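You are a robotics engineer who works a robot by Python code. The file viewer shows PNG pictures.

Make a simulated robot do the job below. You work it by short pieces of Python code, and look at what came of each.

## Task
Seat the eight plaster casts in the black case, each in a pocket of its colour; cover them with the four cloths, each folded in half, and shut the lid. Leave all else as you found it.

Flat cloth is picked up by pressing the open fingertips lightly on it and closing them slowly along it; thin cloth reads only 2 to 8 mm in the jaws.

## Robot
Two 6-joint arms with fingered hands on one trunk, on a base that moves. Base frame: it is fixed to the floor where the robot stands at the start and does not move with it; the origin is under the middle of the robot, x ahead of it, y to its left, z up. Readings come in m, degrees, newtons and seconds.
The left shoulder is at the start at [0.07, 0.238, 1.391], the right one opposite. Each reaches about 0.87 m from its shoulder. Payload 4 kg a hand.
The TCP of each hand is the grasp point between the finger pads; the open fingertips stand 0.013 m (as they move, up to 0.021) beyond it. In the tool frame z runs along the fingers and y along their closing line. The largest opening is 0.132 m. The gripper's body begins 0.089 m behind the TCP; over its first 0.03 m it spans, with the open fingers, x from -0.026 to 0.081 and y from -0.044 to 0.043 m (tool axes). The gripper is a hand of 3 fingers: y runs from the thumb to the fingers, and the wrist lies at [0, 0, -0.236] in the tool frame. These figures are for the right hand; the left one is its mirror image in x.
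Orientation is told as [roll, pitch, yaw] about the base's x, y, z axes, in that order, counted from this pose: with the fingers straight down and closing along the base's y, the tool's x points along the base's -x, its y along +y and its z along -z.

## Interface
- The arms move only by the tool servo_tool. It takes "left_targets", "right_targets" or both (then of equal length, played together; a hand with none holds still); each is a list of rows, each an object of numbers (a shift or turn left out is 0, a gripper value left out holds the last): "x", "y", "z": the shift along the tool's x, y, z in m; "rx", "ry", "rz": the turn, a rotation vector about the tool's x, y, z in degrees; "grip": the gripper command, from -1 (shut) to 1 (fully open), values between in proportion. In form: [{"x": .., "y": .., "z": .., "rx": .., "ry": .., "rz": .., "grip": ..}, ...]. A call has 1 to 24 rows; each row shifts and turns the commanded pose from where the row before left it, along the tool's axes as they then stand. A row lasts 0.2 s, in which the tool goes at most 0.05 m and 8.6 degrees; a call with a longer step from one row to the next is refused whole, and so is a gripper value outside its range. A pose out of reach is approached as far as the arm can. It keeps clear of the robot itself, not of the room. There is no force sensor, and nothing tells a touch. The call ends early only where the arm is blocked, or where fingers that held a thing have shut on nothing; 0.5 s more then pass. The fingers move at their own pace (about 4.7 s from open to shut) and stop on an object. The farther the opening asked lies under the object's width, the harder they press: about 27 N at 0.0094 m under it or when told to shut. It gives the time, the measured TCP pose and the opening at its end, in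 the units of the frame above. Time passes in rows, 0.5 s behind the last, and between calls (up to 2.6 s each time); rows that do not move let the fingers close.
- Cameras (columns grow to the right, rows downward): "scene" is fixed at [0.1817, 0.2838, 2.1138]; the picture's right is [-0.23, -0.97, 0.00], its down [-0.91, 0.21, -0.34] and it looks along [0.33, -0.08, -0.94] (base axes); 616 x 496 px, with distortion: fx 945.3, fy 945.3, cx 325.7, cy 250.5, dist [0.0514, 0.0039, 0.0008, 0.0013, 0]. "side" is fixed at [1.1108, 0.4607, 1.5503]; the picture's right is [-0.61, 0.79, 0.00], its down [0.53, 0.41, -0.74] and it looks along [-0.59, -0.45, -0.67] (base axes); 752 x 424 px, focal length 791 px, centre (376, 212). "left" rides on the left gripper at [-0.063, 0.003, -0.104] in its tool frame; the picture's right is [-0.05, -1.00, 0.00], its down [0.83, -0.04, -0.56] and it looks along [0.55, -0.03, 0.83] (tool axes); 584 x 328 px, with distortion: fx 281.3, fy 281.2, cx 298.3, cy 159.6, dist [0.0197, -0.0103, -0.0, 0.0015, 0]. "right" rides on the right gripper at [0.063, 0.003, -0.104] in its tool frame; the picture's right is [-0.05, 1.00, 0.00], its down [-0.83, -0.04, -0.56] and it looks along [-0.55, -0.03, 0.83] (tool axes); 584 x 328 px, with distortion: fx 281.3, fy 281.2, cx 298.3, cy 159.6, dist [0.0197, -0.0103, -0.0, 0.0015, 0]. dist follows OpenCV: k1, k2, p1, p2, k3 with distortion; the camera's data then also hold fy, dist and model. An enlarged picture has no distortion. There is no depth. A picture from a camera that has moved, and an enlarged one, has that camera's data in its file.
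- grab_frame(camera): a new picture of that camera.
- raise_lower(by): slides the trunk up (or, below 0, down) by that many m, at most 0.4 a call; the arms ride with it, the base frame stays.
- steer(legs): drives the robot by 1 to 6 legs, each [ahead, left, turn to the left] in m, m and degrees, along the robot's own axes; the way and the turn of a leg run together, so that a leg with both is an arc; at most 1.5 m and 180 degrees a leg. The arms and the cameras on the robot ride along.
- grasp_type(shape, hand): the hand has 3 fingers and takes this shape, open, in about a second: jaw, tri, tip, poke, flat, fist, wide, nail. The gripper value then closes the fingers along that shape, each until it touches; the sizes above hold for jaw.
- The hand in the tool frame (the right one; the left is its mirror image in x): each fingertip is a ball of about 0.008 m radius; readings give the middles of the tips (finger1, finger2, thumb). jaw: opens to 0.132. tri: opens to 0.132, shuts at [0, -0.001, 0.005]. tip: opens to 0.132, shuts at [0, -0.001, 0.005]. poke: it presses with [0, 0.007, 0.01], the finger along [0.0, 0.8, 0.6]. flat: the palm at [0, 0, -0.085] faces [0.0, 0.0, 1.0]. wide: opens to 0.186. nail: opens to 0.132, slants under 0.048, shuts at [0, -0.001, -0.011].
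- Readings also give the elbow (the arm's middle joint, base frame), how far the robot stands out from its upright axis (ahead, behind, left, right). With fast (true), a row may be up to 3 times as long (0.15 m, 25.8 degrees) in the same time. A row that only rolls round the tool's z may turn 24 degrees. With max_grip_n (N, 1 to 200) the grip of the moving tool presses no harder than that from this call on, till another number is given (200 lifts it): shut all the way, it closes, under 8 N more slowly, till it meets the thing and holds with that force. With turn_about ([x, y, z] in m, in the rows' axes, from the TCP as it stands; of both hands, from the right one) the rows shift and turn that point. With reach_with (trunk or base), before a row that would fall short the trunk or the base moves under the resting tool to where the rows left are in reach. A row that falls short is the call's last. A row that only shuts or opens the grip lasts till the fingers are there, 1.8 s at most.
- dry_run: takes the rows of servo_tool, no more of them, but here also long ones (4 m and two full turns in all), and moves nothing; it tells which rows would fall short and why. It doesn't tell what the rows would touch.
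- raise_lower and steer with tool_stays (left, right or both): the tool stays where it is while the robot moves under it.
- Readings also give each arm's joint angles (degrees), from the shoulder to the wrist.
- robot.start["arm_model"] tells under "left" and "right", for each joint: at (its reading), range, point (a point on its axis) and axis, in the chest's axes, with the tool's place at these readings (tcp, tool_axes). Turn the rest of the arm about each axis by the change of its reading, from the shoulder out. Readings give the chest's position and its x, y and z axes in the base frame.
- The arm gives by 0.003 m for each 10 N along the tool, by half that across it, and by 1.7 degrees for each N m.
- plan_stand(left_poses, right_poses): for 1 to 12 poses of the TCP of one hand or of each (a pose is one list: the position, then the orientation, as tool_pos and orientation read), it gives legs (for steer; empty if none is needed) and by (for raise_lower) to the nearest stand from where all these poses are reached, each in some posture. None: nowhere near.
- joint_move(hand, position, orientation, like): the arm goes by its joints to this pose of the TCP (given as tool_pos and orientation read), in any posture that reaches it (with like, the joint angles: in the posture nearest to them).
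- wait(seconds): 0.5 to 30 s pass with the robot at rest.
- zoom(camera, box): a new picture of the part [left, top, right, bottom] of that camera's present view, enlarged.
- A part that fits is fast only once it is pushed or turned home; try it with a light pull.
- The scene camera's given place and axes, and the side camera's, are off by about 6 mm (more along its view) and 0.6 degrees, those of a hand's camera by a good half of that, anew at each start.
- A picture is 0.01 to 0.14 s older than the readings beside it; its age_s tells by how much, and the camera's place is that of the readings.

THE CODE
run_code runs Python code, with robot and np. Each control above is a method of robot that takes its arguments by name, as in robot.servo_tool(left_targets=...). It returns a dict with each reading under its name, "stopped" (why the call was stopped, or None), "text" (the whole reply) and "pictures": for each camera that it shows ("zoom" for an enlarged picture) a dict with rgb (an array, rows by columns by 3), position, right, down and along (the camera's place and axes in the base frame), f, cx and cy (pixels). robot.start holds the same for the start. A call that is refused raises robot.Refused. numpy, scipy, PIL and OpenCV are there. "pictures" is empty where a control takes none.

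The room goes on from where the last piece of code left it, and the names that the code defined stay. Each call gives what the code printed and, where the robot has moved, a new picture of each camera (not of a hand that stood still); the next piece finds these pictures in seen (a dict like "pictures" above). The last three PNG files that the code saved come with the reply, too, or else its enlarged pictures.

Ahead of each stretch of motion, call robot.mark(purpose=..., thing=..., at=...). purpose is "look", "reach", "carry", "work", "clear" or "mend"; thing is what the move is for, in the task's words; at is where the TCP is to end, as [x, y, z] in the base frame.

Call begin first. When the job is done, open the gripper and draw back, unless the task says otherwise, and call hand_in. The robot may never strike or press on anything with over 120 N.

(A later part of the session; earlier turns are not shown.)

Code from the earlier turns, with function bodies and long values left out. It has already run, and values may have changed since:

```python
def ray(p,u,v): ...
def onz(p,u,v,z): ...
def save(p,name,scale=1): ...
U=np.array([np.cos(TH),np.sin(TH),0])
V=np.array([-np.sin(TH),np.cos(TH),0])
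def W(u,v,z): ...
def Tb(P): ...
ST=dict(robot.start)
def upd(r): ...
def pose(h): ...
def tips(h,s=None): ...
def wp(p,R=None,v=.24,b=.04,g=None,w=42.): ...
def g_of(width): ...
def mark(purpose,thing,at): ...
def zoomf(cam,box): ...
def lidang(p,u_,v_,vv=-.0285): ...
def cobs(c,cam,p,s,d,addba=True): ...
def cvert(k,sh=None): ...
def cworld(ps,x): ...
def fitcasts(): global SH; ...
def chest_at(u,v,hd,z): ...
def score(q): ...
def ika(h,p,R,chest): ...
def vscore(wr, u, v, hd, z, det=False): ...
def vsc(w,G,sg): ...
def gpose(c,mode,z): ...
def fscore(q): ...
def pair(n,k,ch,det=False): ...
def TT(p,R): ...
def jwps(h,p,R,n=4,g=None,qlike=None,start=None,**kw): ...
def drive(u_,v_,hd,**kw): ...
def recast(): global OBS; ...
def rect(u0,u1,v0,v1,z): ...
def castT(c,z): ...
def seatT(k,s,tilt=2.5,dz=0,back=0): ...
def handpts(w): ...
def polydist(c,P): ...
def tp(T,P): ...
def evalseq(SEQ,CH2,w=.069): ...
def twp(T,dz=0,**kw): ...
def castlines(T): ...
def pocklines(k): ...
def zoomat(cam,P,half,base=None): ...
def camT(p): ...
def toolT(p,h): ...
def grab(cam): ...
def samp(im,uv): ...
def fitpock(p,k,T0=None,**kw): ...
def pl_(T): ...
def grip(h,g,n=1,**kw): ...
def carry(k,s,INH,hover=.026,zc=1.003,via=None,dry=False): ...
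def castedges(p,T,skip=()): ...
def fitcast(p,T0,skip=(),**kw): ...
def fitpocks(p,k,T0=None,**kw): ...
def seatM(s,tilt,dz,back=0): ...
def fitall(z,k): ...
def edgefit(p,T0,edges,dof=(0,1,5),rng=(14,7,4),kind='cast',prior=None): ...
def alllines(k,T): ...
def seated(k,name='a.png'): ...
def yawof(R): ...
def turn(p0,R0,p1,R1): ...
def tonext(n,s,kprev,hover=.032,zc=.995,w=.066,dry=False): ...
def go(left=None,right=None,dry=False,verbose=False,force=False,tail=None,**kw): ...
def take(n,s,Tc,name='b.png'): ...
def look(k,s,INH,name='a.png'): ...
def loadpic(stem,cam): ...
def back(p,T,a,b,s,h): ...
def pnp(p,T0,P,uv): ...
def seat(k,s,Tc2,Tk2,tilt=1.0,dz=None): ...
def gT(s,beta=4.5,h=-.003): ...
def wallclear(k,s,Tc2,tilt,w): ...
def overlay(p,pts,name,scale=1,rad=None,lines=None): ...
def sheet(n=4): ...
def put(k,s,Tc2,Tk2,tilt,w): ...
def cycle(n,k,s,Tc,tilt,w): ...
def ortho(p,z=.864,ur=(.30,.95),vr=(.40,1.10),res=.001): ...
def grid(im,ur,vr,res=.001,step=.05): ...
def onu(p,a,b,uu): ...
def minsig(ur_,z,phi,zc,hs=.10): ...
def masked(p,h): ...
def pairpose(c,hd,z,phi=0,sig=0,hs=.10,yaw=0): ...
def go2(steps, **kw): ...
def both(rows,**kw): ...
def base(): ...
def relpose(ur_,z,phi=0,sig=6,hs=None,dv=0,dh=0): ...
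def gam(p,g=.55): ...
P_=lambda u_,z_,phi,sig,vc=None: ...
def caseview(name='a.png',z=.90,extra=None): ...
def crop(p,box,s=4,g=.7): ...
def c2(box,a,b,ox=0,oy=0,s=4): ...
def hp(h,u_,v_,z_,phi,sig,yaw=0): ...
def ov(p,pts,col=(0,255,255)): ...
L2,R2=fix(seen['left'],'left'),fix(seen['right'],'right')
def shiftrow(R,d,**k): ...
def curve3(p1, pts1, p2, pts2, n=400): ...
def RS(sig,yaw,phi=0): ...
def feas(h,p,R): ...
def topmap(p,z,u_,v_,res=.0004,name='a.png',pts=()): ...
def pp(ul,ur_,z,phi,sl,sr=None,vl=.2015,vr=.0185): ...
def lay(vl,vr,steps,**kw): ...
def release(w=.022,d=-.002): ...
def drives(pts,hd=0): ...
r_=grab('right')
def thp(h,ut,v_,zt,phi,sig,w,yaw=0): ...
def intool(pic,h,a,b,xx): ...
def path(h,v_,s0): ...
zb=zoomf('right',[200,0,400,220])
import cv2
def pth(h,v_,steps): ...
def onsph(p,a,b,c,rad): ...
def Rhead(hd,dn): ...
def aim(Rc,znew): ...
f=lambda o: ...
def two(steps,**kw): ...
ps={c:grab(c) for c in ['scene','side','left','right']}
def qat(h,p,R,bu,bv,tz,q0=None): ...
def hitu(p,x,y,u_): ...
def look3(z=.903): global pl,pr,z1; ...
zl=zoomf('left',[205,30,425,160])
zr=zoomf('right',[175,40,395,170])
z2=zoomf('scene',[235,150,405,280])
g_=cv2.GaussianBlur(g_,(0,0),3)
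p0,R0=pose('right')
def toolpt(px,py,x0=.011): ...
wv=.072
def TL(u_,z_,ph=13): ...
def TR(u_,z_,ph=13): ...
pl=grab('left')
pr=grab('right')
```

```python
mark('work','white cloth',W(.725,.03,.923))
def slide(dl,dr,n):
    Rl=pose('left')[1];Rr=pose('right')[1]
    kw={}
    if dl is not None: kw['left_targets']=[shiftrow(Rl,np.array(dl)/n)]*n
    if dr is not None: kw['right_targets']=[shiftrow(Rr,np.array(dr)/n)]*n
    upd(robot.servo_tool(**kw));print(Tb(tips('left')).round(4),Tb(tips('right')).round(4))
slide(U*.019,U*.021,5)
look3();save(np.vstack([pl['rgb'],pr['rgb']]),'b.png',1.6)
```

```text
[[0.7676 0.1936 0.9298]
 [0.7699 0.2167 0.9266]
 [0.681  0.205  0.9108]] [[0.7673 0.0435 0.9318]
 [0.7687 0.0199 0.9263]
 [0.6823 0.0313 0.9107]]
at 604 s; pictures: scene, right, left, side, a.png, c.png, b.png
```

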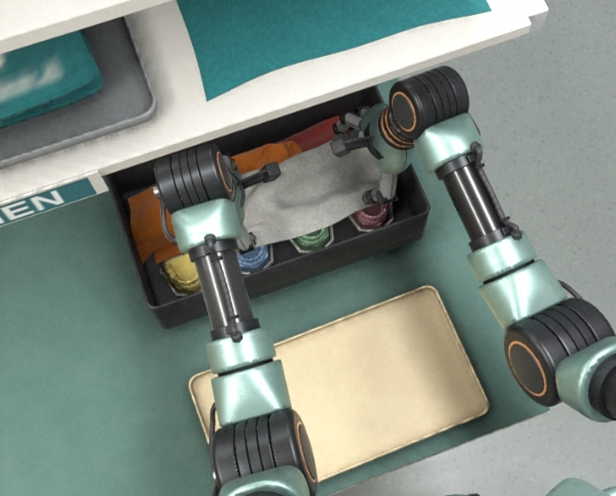

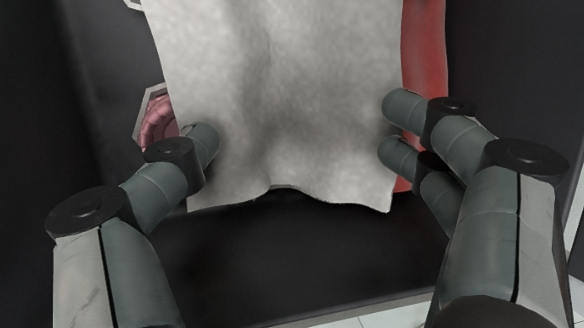

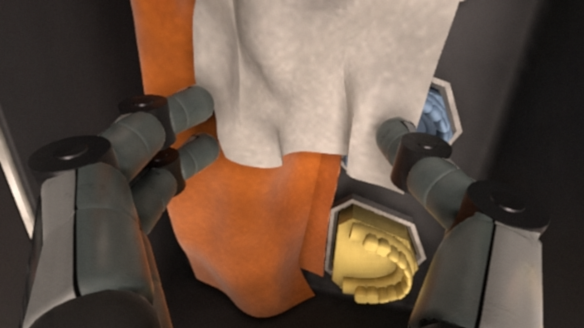

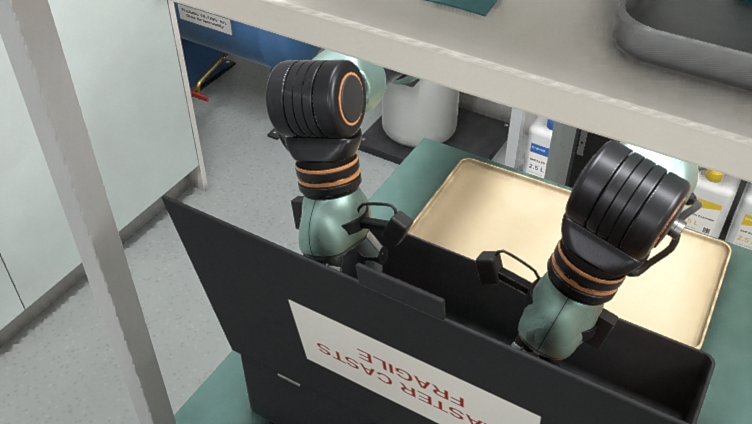

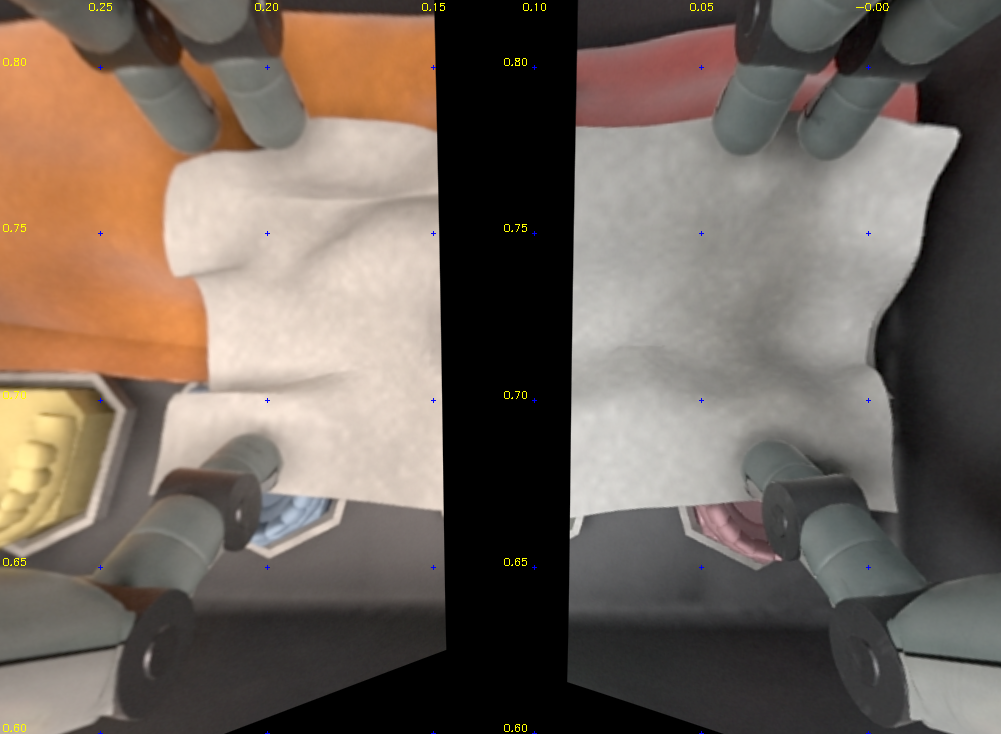

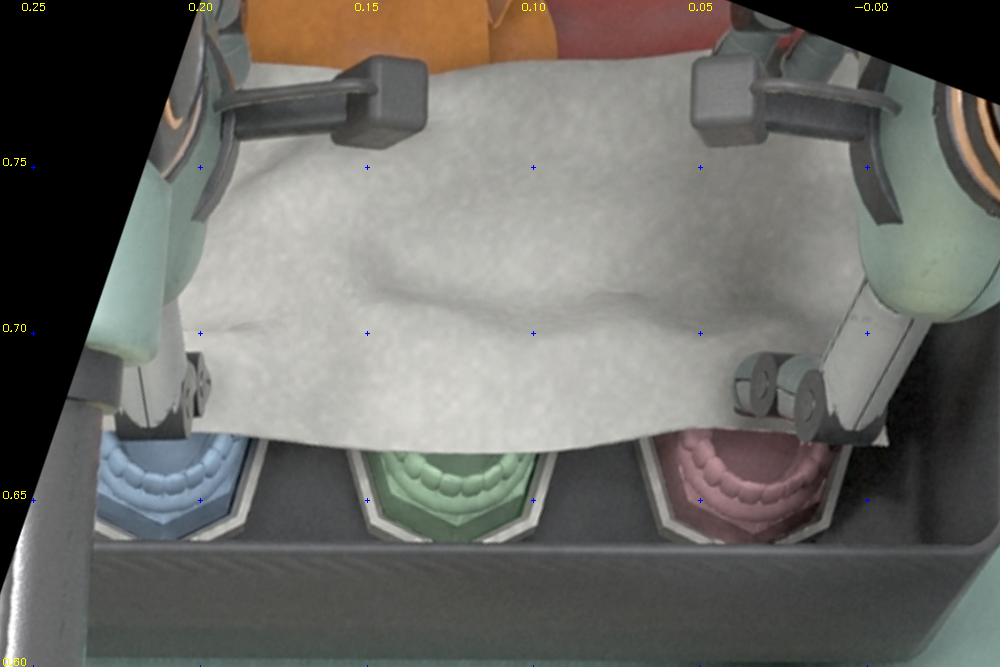

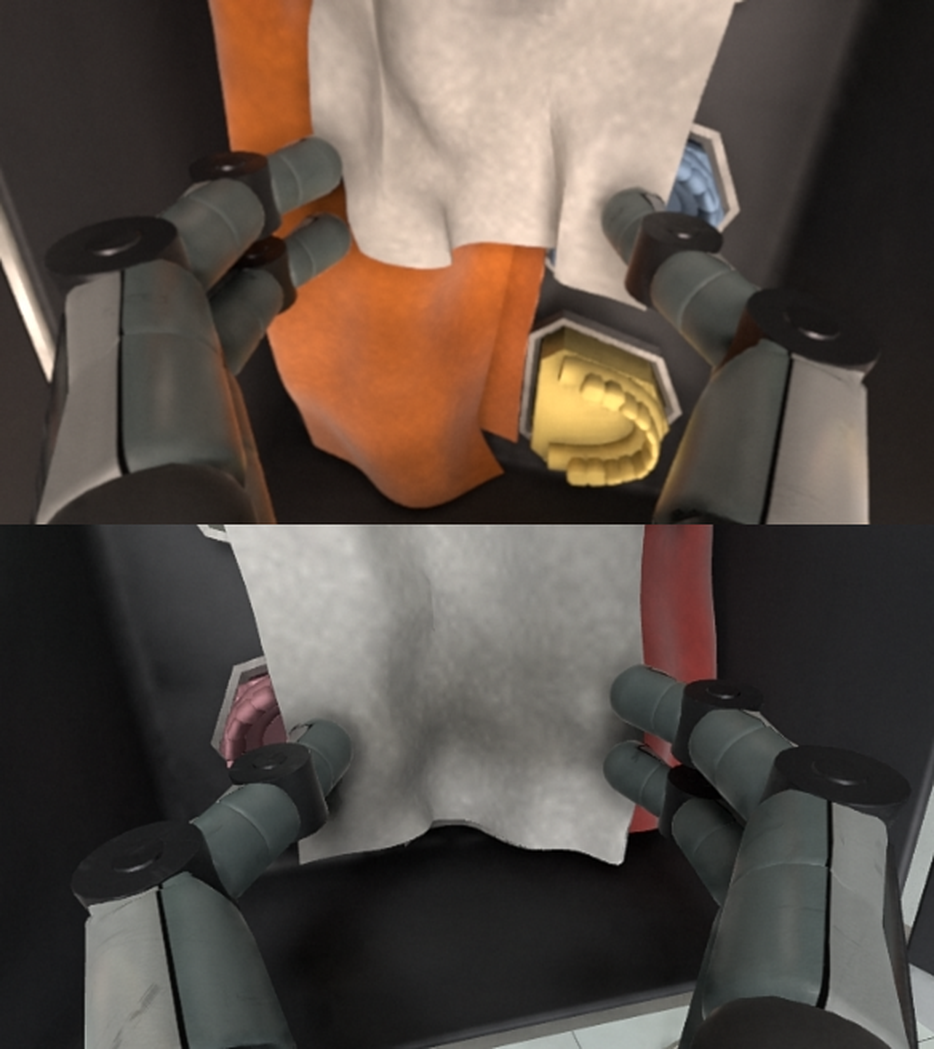

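```python
topmap(ps['scene'],.90,(.68,.84),(-.04,.37),res=.0004,name='a.png')
zr=zoomf('right',[170,160,330,240]);save(gam(zr,.8),'b.png',1.7)
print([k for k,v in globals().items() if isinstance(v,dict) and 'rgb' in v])
```

```text
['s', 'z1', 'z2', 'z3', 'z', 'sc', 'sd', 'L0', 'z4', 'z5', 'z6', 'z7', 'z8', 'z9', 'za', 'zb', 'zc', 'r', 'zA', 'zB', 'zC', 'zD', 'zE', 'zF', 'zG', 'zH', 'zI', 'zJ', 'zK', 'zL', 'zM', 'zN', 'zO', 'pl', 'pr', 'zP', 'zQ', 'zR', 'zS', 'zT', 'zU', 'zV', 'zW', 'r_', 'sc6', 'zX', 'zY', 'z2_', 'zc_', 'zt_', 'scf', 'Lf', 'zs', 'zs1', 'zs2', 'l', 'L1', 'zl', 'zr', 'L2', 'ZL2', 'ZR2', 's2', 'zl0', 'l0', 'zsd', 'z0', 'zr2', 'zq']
at 604 s; pictures: a.png, b.png
```

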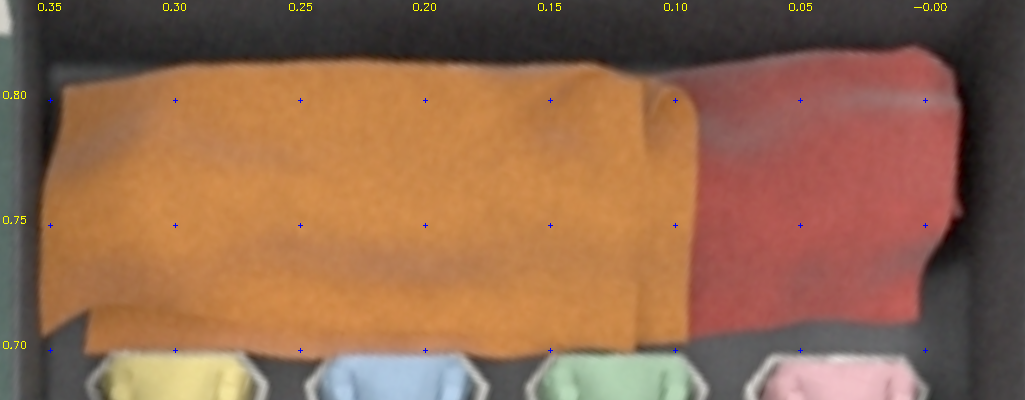

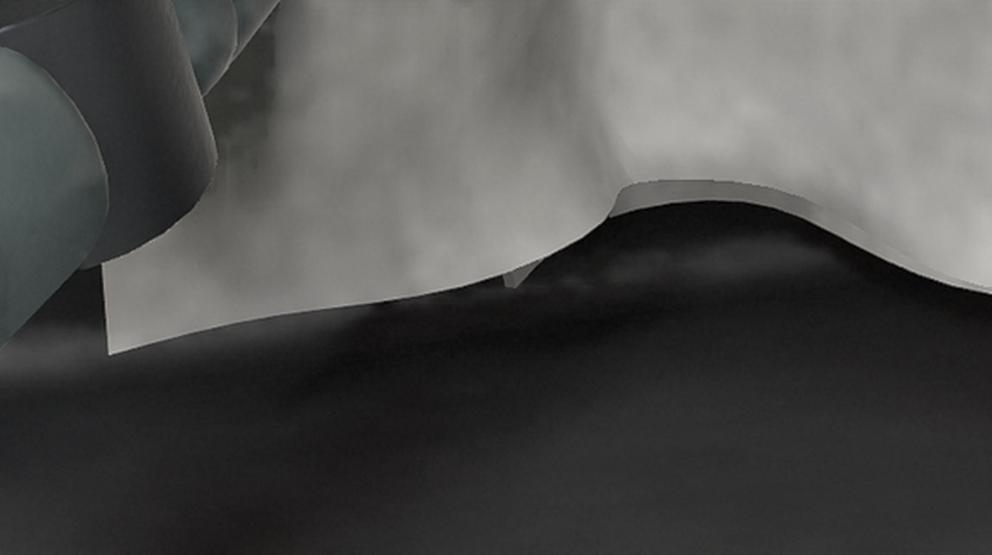

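```python
names=[k for k,v in globals().items() if isinstance(v,dict) and 'rgb' in v]
out=[]
for k in names:
    im=np.asarray(globals()[k]['rgb']).astype(int);red=((im[...,0]>90)&(im[...,0]>2*im[...,1])&(im[...,0]>2*im[...,2])&(abs(im[...,1]-im[...,2])<18)).mean()
    if red>.01: out.append(k)
print(out)
T=[]
for k in out:
    t=cv2.resize(np.asarray(globals()[k]['rgb']).astype(np.uint8),(360,240));cv2.putText(t,k,(5,20),0,.7,(255,255,0),2);T.append(t)
while len(T)%4: T.append(T[0]*0)
save(np.vstack([np.hstack(T[i:i+4]) for i in range(0,len(T),4)]),'a.png')
```

```text
['sc', 'L0', 'zb', 'r_', 'Lf', 'zs2', 'L1', 'L2', 'ZL2', 'ZR2', 's2', 'zl0', 'zq']
at 604 s; pictures: a.png
```

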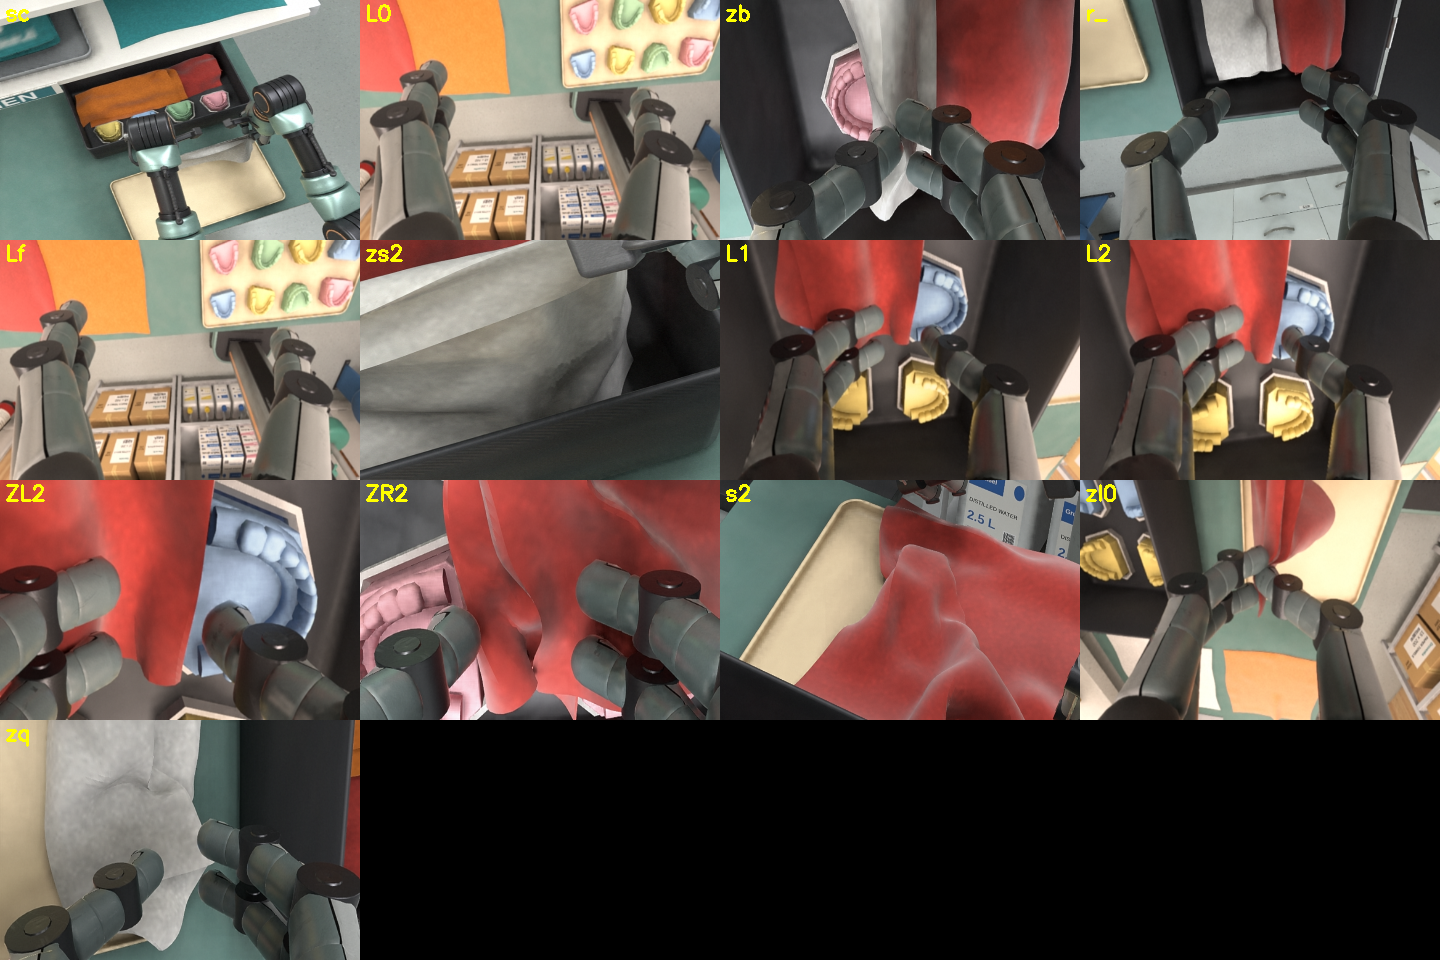

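```python
topmap(r_,.90,(.68,.84),(-.04,.10),res=.0002,name='a.png');save(gam(zb,.8),'b.png',1.6)
z3=zoomf('scene',[330,100,420,190]);save(gam(z3,.7),'c.png',1.4)
```

```text
at 604 s; pictures: a.png, b.png, c.png
```

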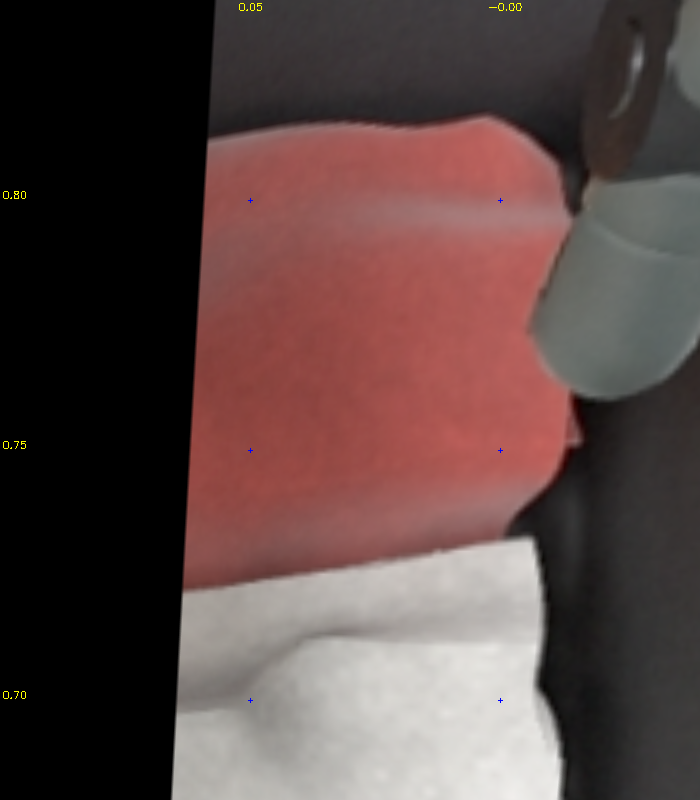

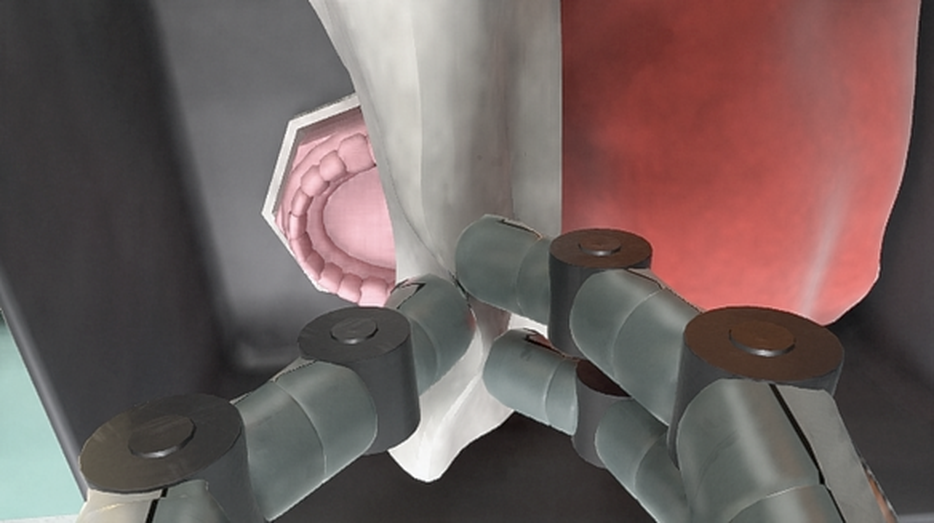

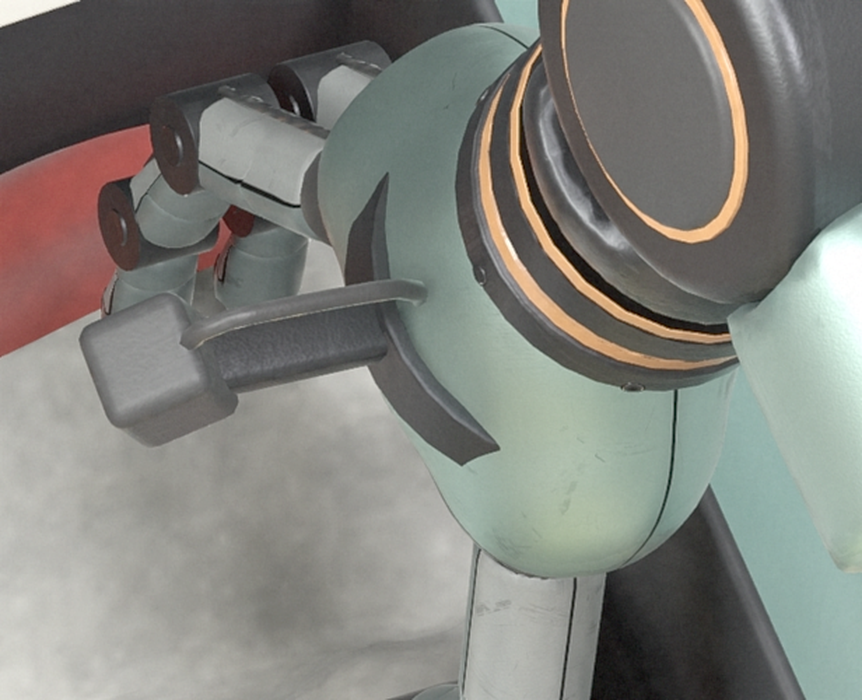

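```python
for px in[(378,177),(378.5,145)]: print([Tb(onz(ps['scene'],*px,z_)).round(3) for z_ in(.87,.885,.90)])
topmap(L2,.90,(.64,.84),(.13,.30),res=.0003,name='a.png')
```

```text
[array([0.722, 0.001, 0.87 ]), array([0.716, 0.004, 0.885]), array([0.71 , 0.007, 0.9  ])]
[array([ 0.77 , -0.019,  0.87 ]), array([ 0.763, -0.016,  0.885]), array([ 0.756, -0.012,  0.9  ])]
at 604 s; pictures: a.png
```

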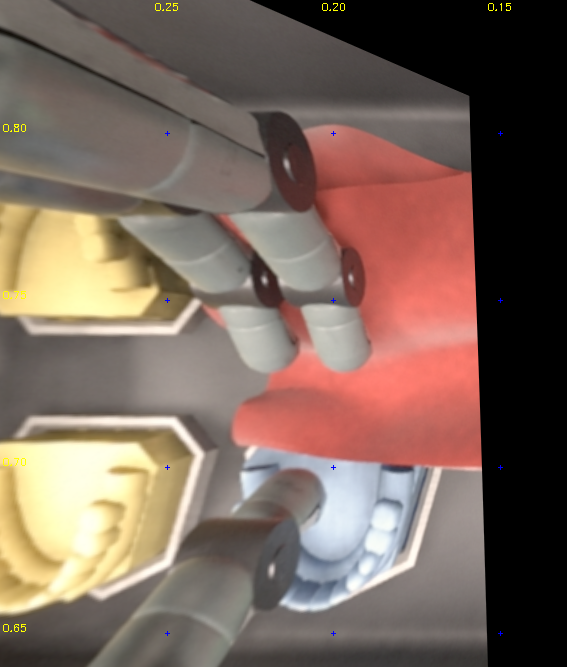

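```python
mark('mend','white cloth',W(.716,.034,.923))
slide(U*-.009+V*.004,U*-.008+V*.003,3)
look3()
```

```text
[[0.7593 0.1976 0.9298]
 [0.7616 0.2208 0.9265]
 [0.6745 0.2094 0.9108]] [[0.7607 0.0459 0.9326]
 [0.7621 0.0222 0.9271]
 [0.6777 0.0347 0.9108]]
at 605 s; pictures: scene, right, left, side, b.png, a.png, c.png
```

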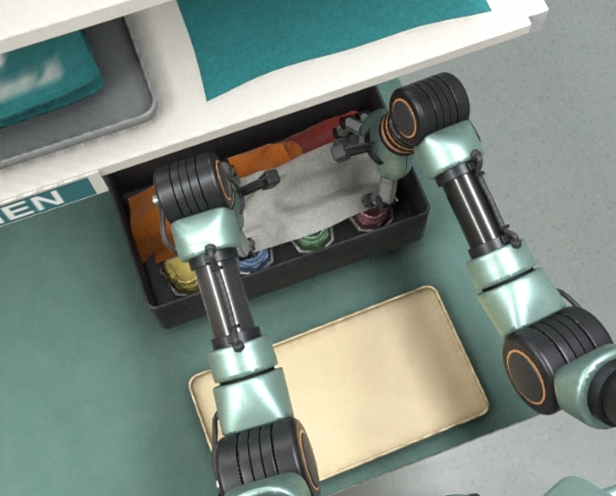

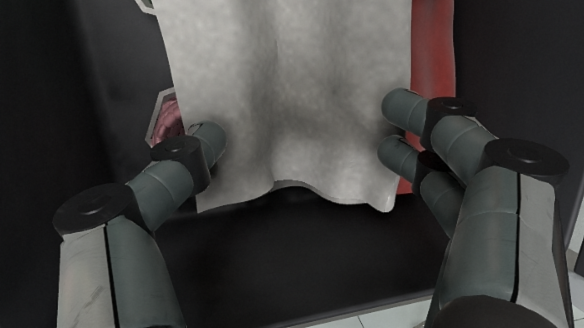

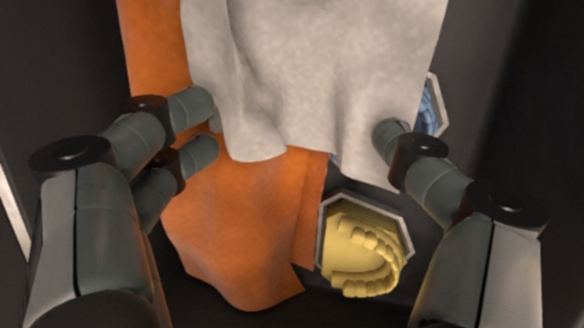

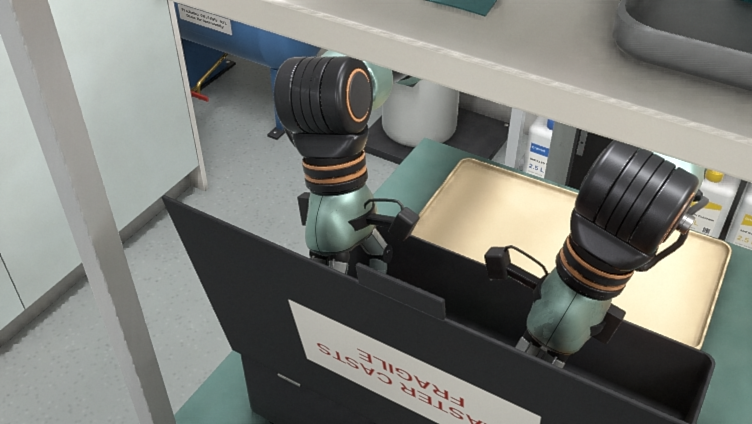

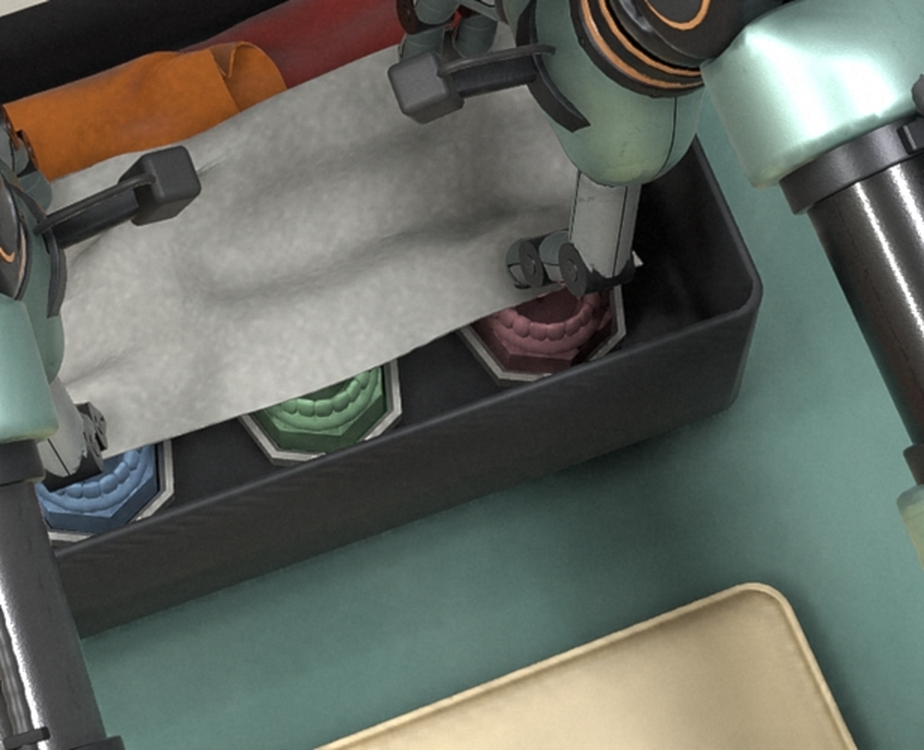

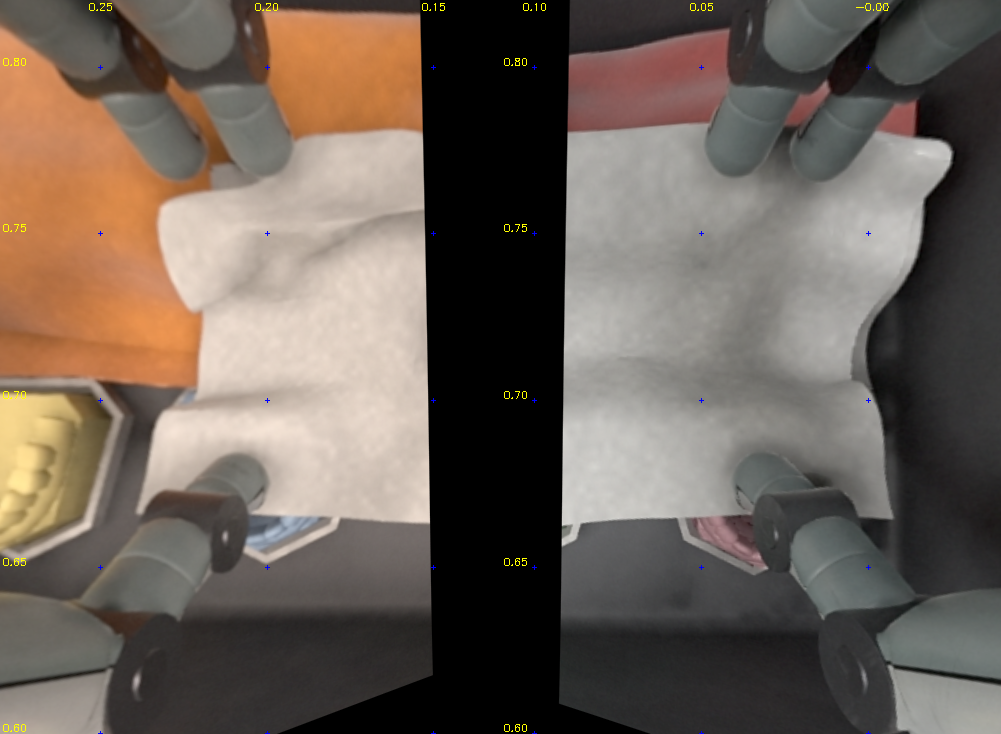

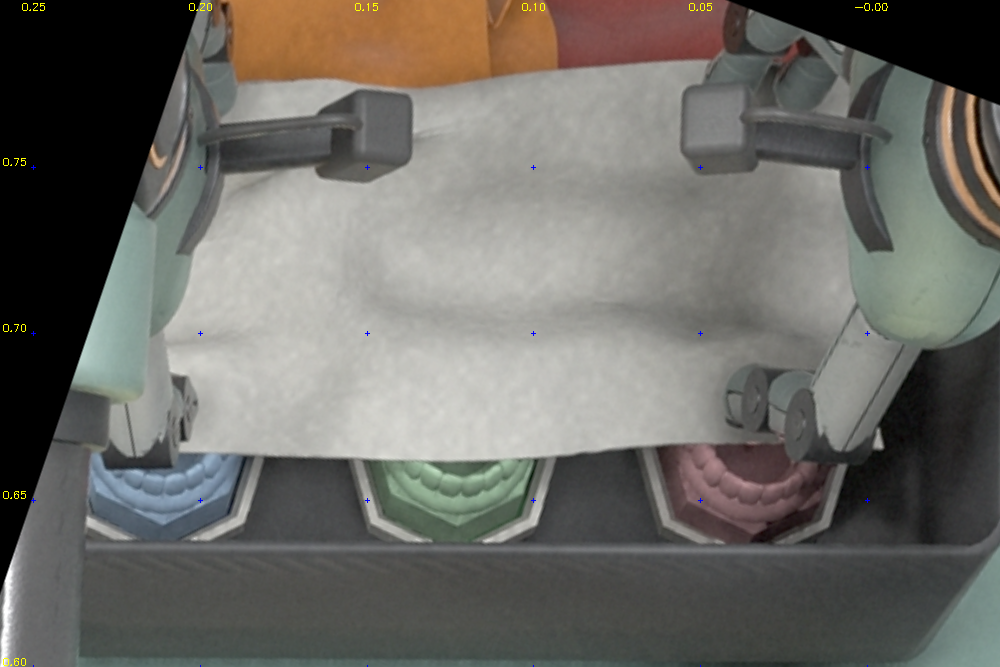

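```python
for ph,sg in[(0,1),(0,3),(-3,3),(-3,4)]: print('R',ph,sg,feas('right',*hp('right',.6875,.030,.913,ph,sg,50)))
for ph,sg in[(4,2.5),(2,3),(0,3)]: print('L',ph,sg,feas('left',*hp('left',.683,.209,.913,ph,sg,-90)))
```

```text
R 0 1 (False, array([  42.,  -17.,    0.,   58.,  -12., -100.,  -40.]))
R 0 3 (True, array([  41.,  -17.,    0.,   58.,  -10., -100.,  -41.]))
R -3 3 (True, array([  44.,  -16.,    0.,   53.,   -8., -101.,  -40.]))
R -3 4 (True, array([  44.,  -15.,    0.,   54.,   -7., -101.,  -40.]))
L 4 2.5 (False, array([  36.,  -16.,    0.,   68.,  -11., -100.,  -84.]))
L 2 3 (True, array([  38.,  -15.,    0.,   65.,   -9., -101.,  -83.]))
L 0 3 (True, array([  40.,  -15.,    0.,   62.,   -8., -102.,  -82.]))
at 605 s; pictures: scene, side
```

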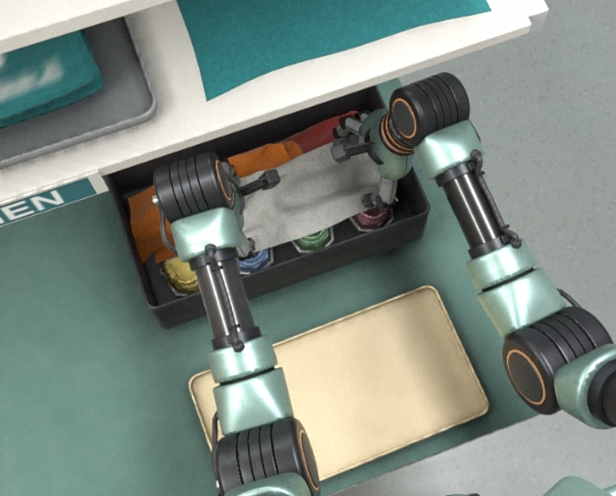

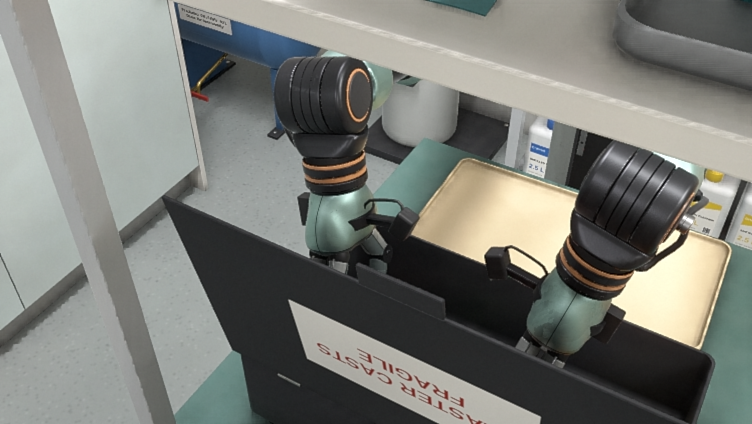

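```python
mark('mend','white cloth',W(.6875,.030,.913))
wv=.025
go(left=[wp(*hp('left',.712,.209,.958,9,11,-8),v=.08,b=.012,g=g_of(wv)),wp(*hp('left',.686,.209,.955,0,7,-86),v=.08,b=.012),wp(*hp('left',.683,.209,.935,0,4,-90),v=.05)],
   right=[wp(*hp('right',.714,.034,.958,9,14,4),v=.08,b=.012,g=g_of(wv)),wp(*hp('right',.690,.031,.955,-2,8,48),v=.05,b=.012),wp(*hp('right',.6875,.031,.935,-2,4,50),v=.05)])
look3();save(np.vstack([pl['rgb'],pr['rgb']]),'b.png',1.6)
```

```text
left 14 rows; ik err 0.0000 margin 8 q2min -15 q4min 65 |q6|min 95 step 8 shelf 0.166 end [  40.  -15.    0.   65.   -7. -105.  -83.]
right 14 rows; ik err 0.0000 margin 7 q2min -16 q4min 58 |q6|min 93 step 5 shelf 0.166 end [  44.  -16.    0.   58.   -8. -104.  -40.]
left at [0.6845 0.2091 0.9328] err mm [ 1.5  0.1 -2.2] w 0.0241 t 609.4
right at [0.6871 0.0311 0.9325] err mm [-0.4  0.1 -2.5] w 0.0252 t 609.4
at 609 s; pictures: scene, right, left, side, a.png, c.png, b.png
```

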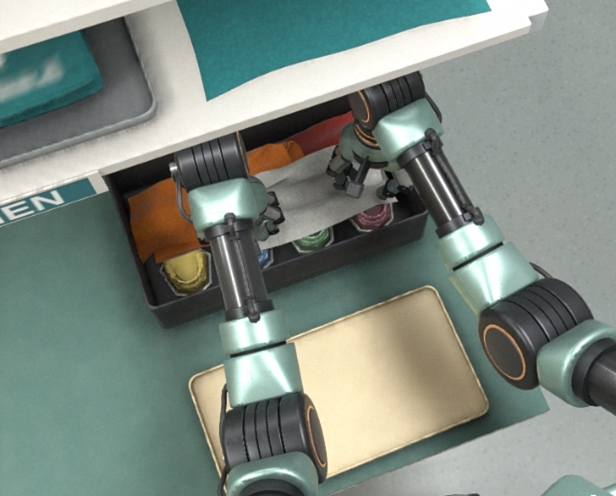

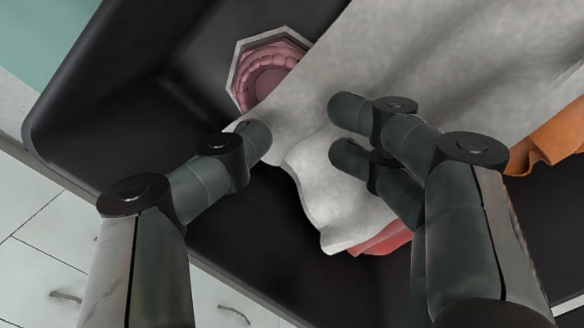

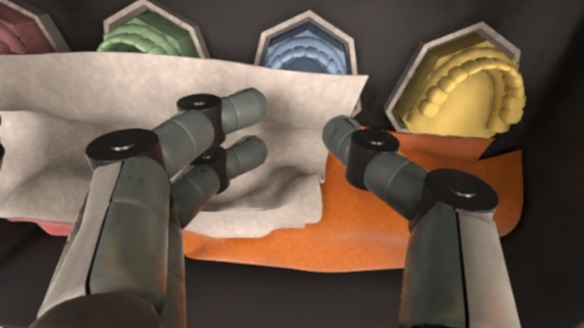

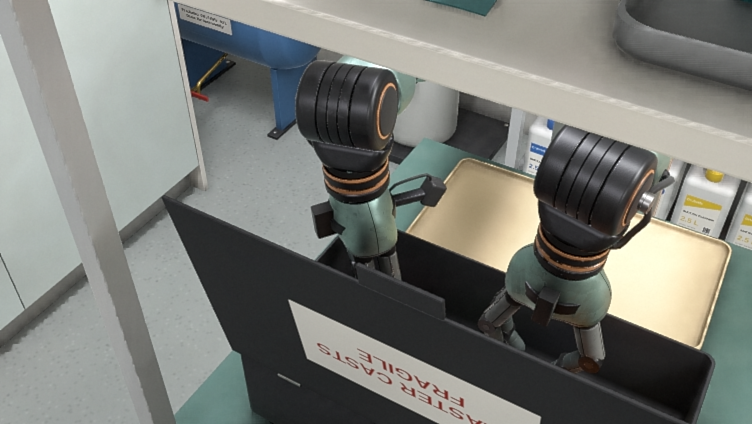

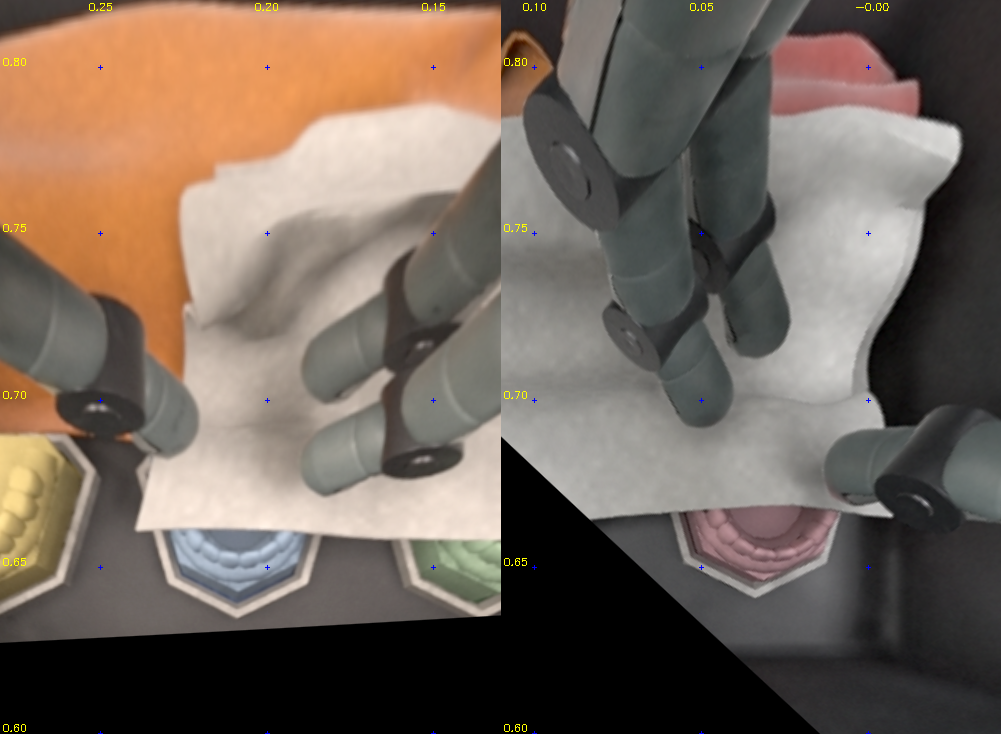

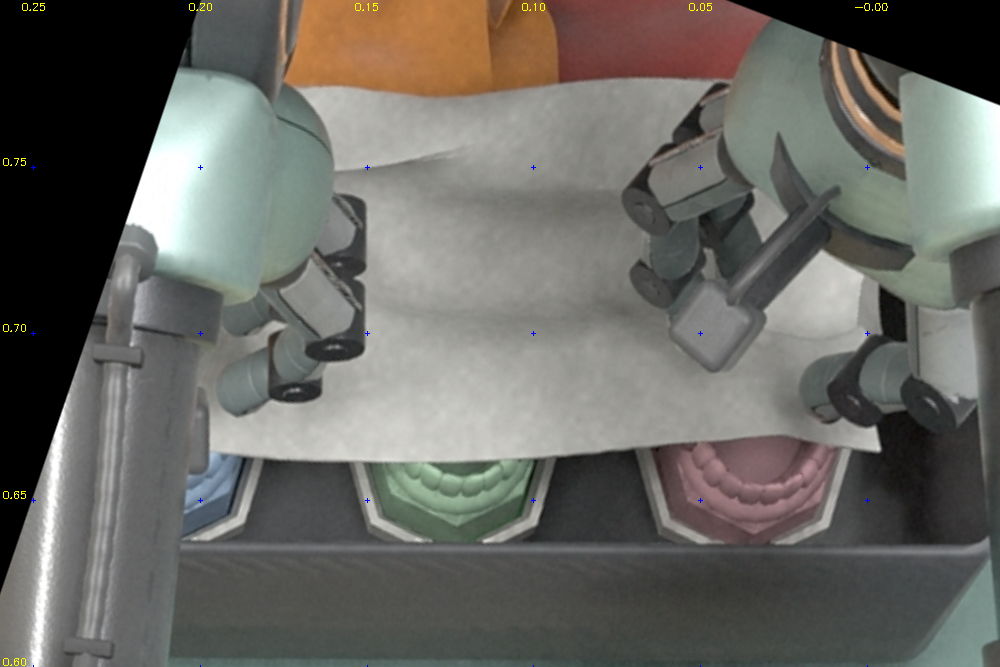

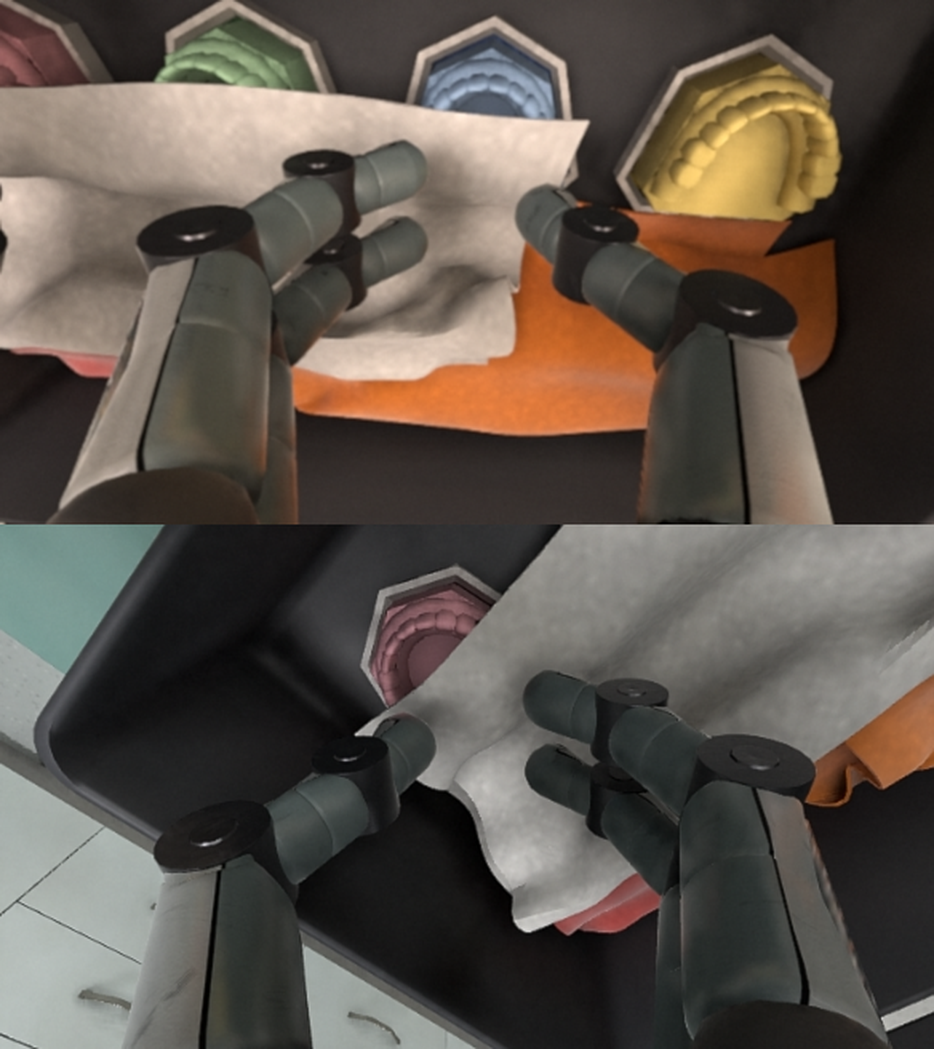

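```python
go(left=[wp(*hp('left',.681,.2078,.9133,1,3,-90),v=.035)],right=[wp(*hp('right',.6885,.031,.9133,-2,3,50),v=.035)])
print(Tb(tips('left')).round(4),Tb(tips('right')).round(4))
pl=grab('left');pr=grab('right');save(np.vstack([pl['rgb'],pr['rgb']]),'b.png',1.6)
```

```text
left 3 rows; ik err 0.0000 margin 8 q2min -15 q4min 64 |q6|min 102 step 1 shelf 0.193 end [  38.  -15.    0.   64.   -9. -102.  -83.]
right 3 rows; ik err 0.0000 margin 7 q2min -16 q4min 55 |q6|min 101 step 1 shelf 0.193 end [  43.  -16.    0.   55.   -9. -101.  -40.]
left at [0.6803 0.2085 0.9154] err mm [-0.7  0.7  2.1] w 0.0244 t 610.4
right at [0.6881 0.0308 0.9146] err mm [-0.4 -0.2  1.3] w 0.0252 t 610.4
[[0.6681 0.1881 0.9116]
 [0.6926 0.1873 0.9117]
 [0.6802 0.2283 0.9102]] [[0.6922 0.0543 0.9109]
 [0.7113 0.0393 0.9094]
 [0.6745 0.0146 0.9108]]
at 610 s; pictures: scene, right, left, side, b.png
```

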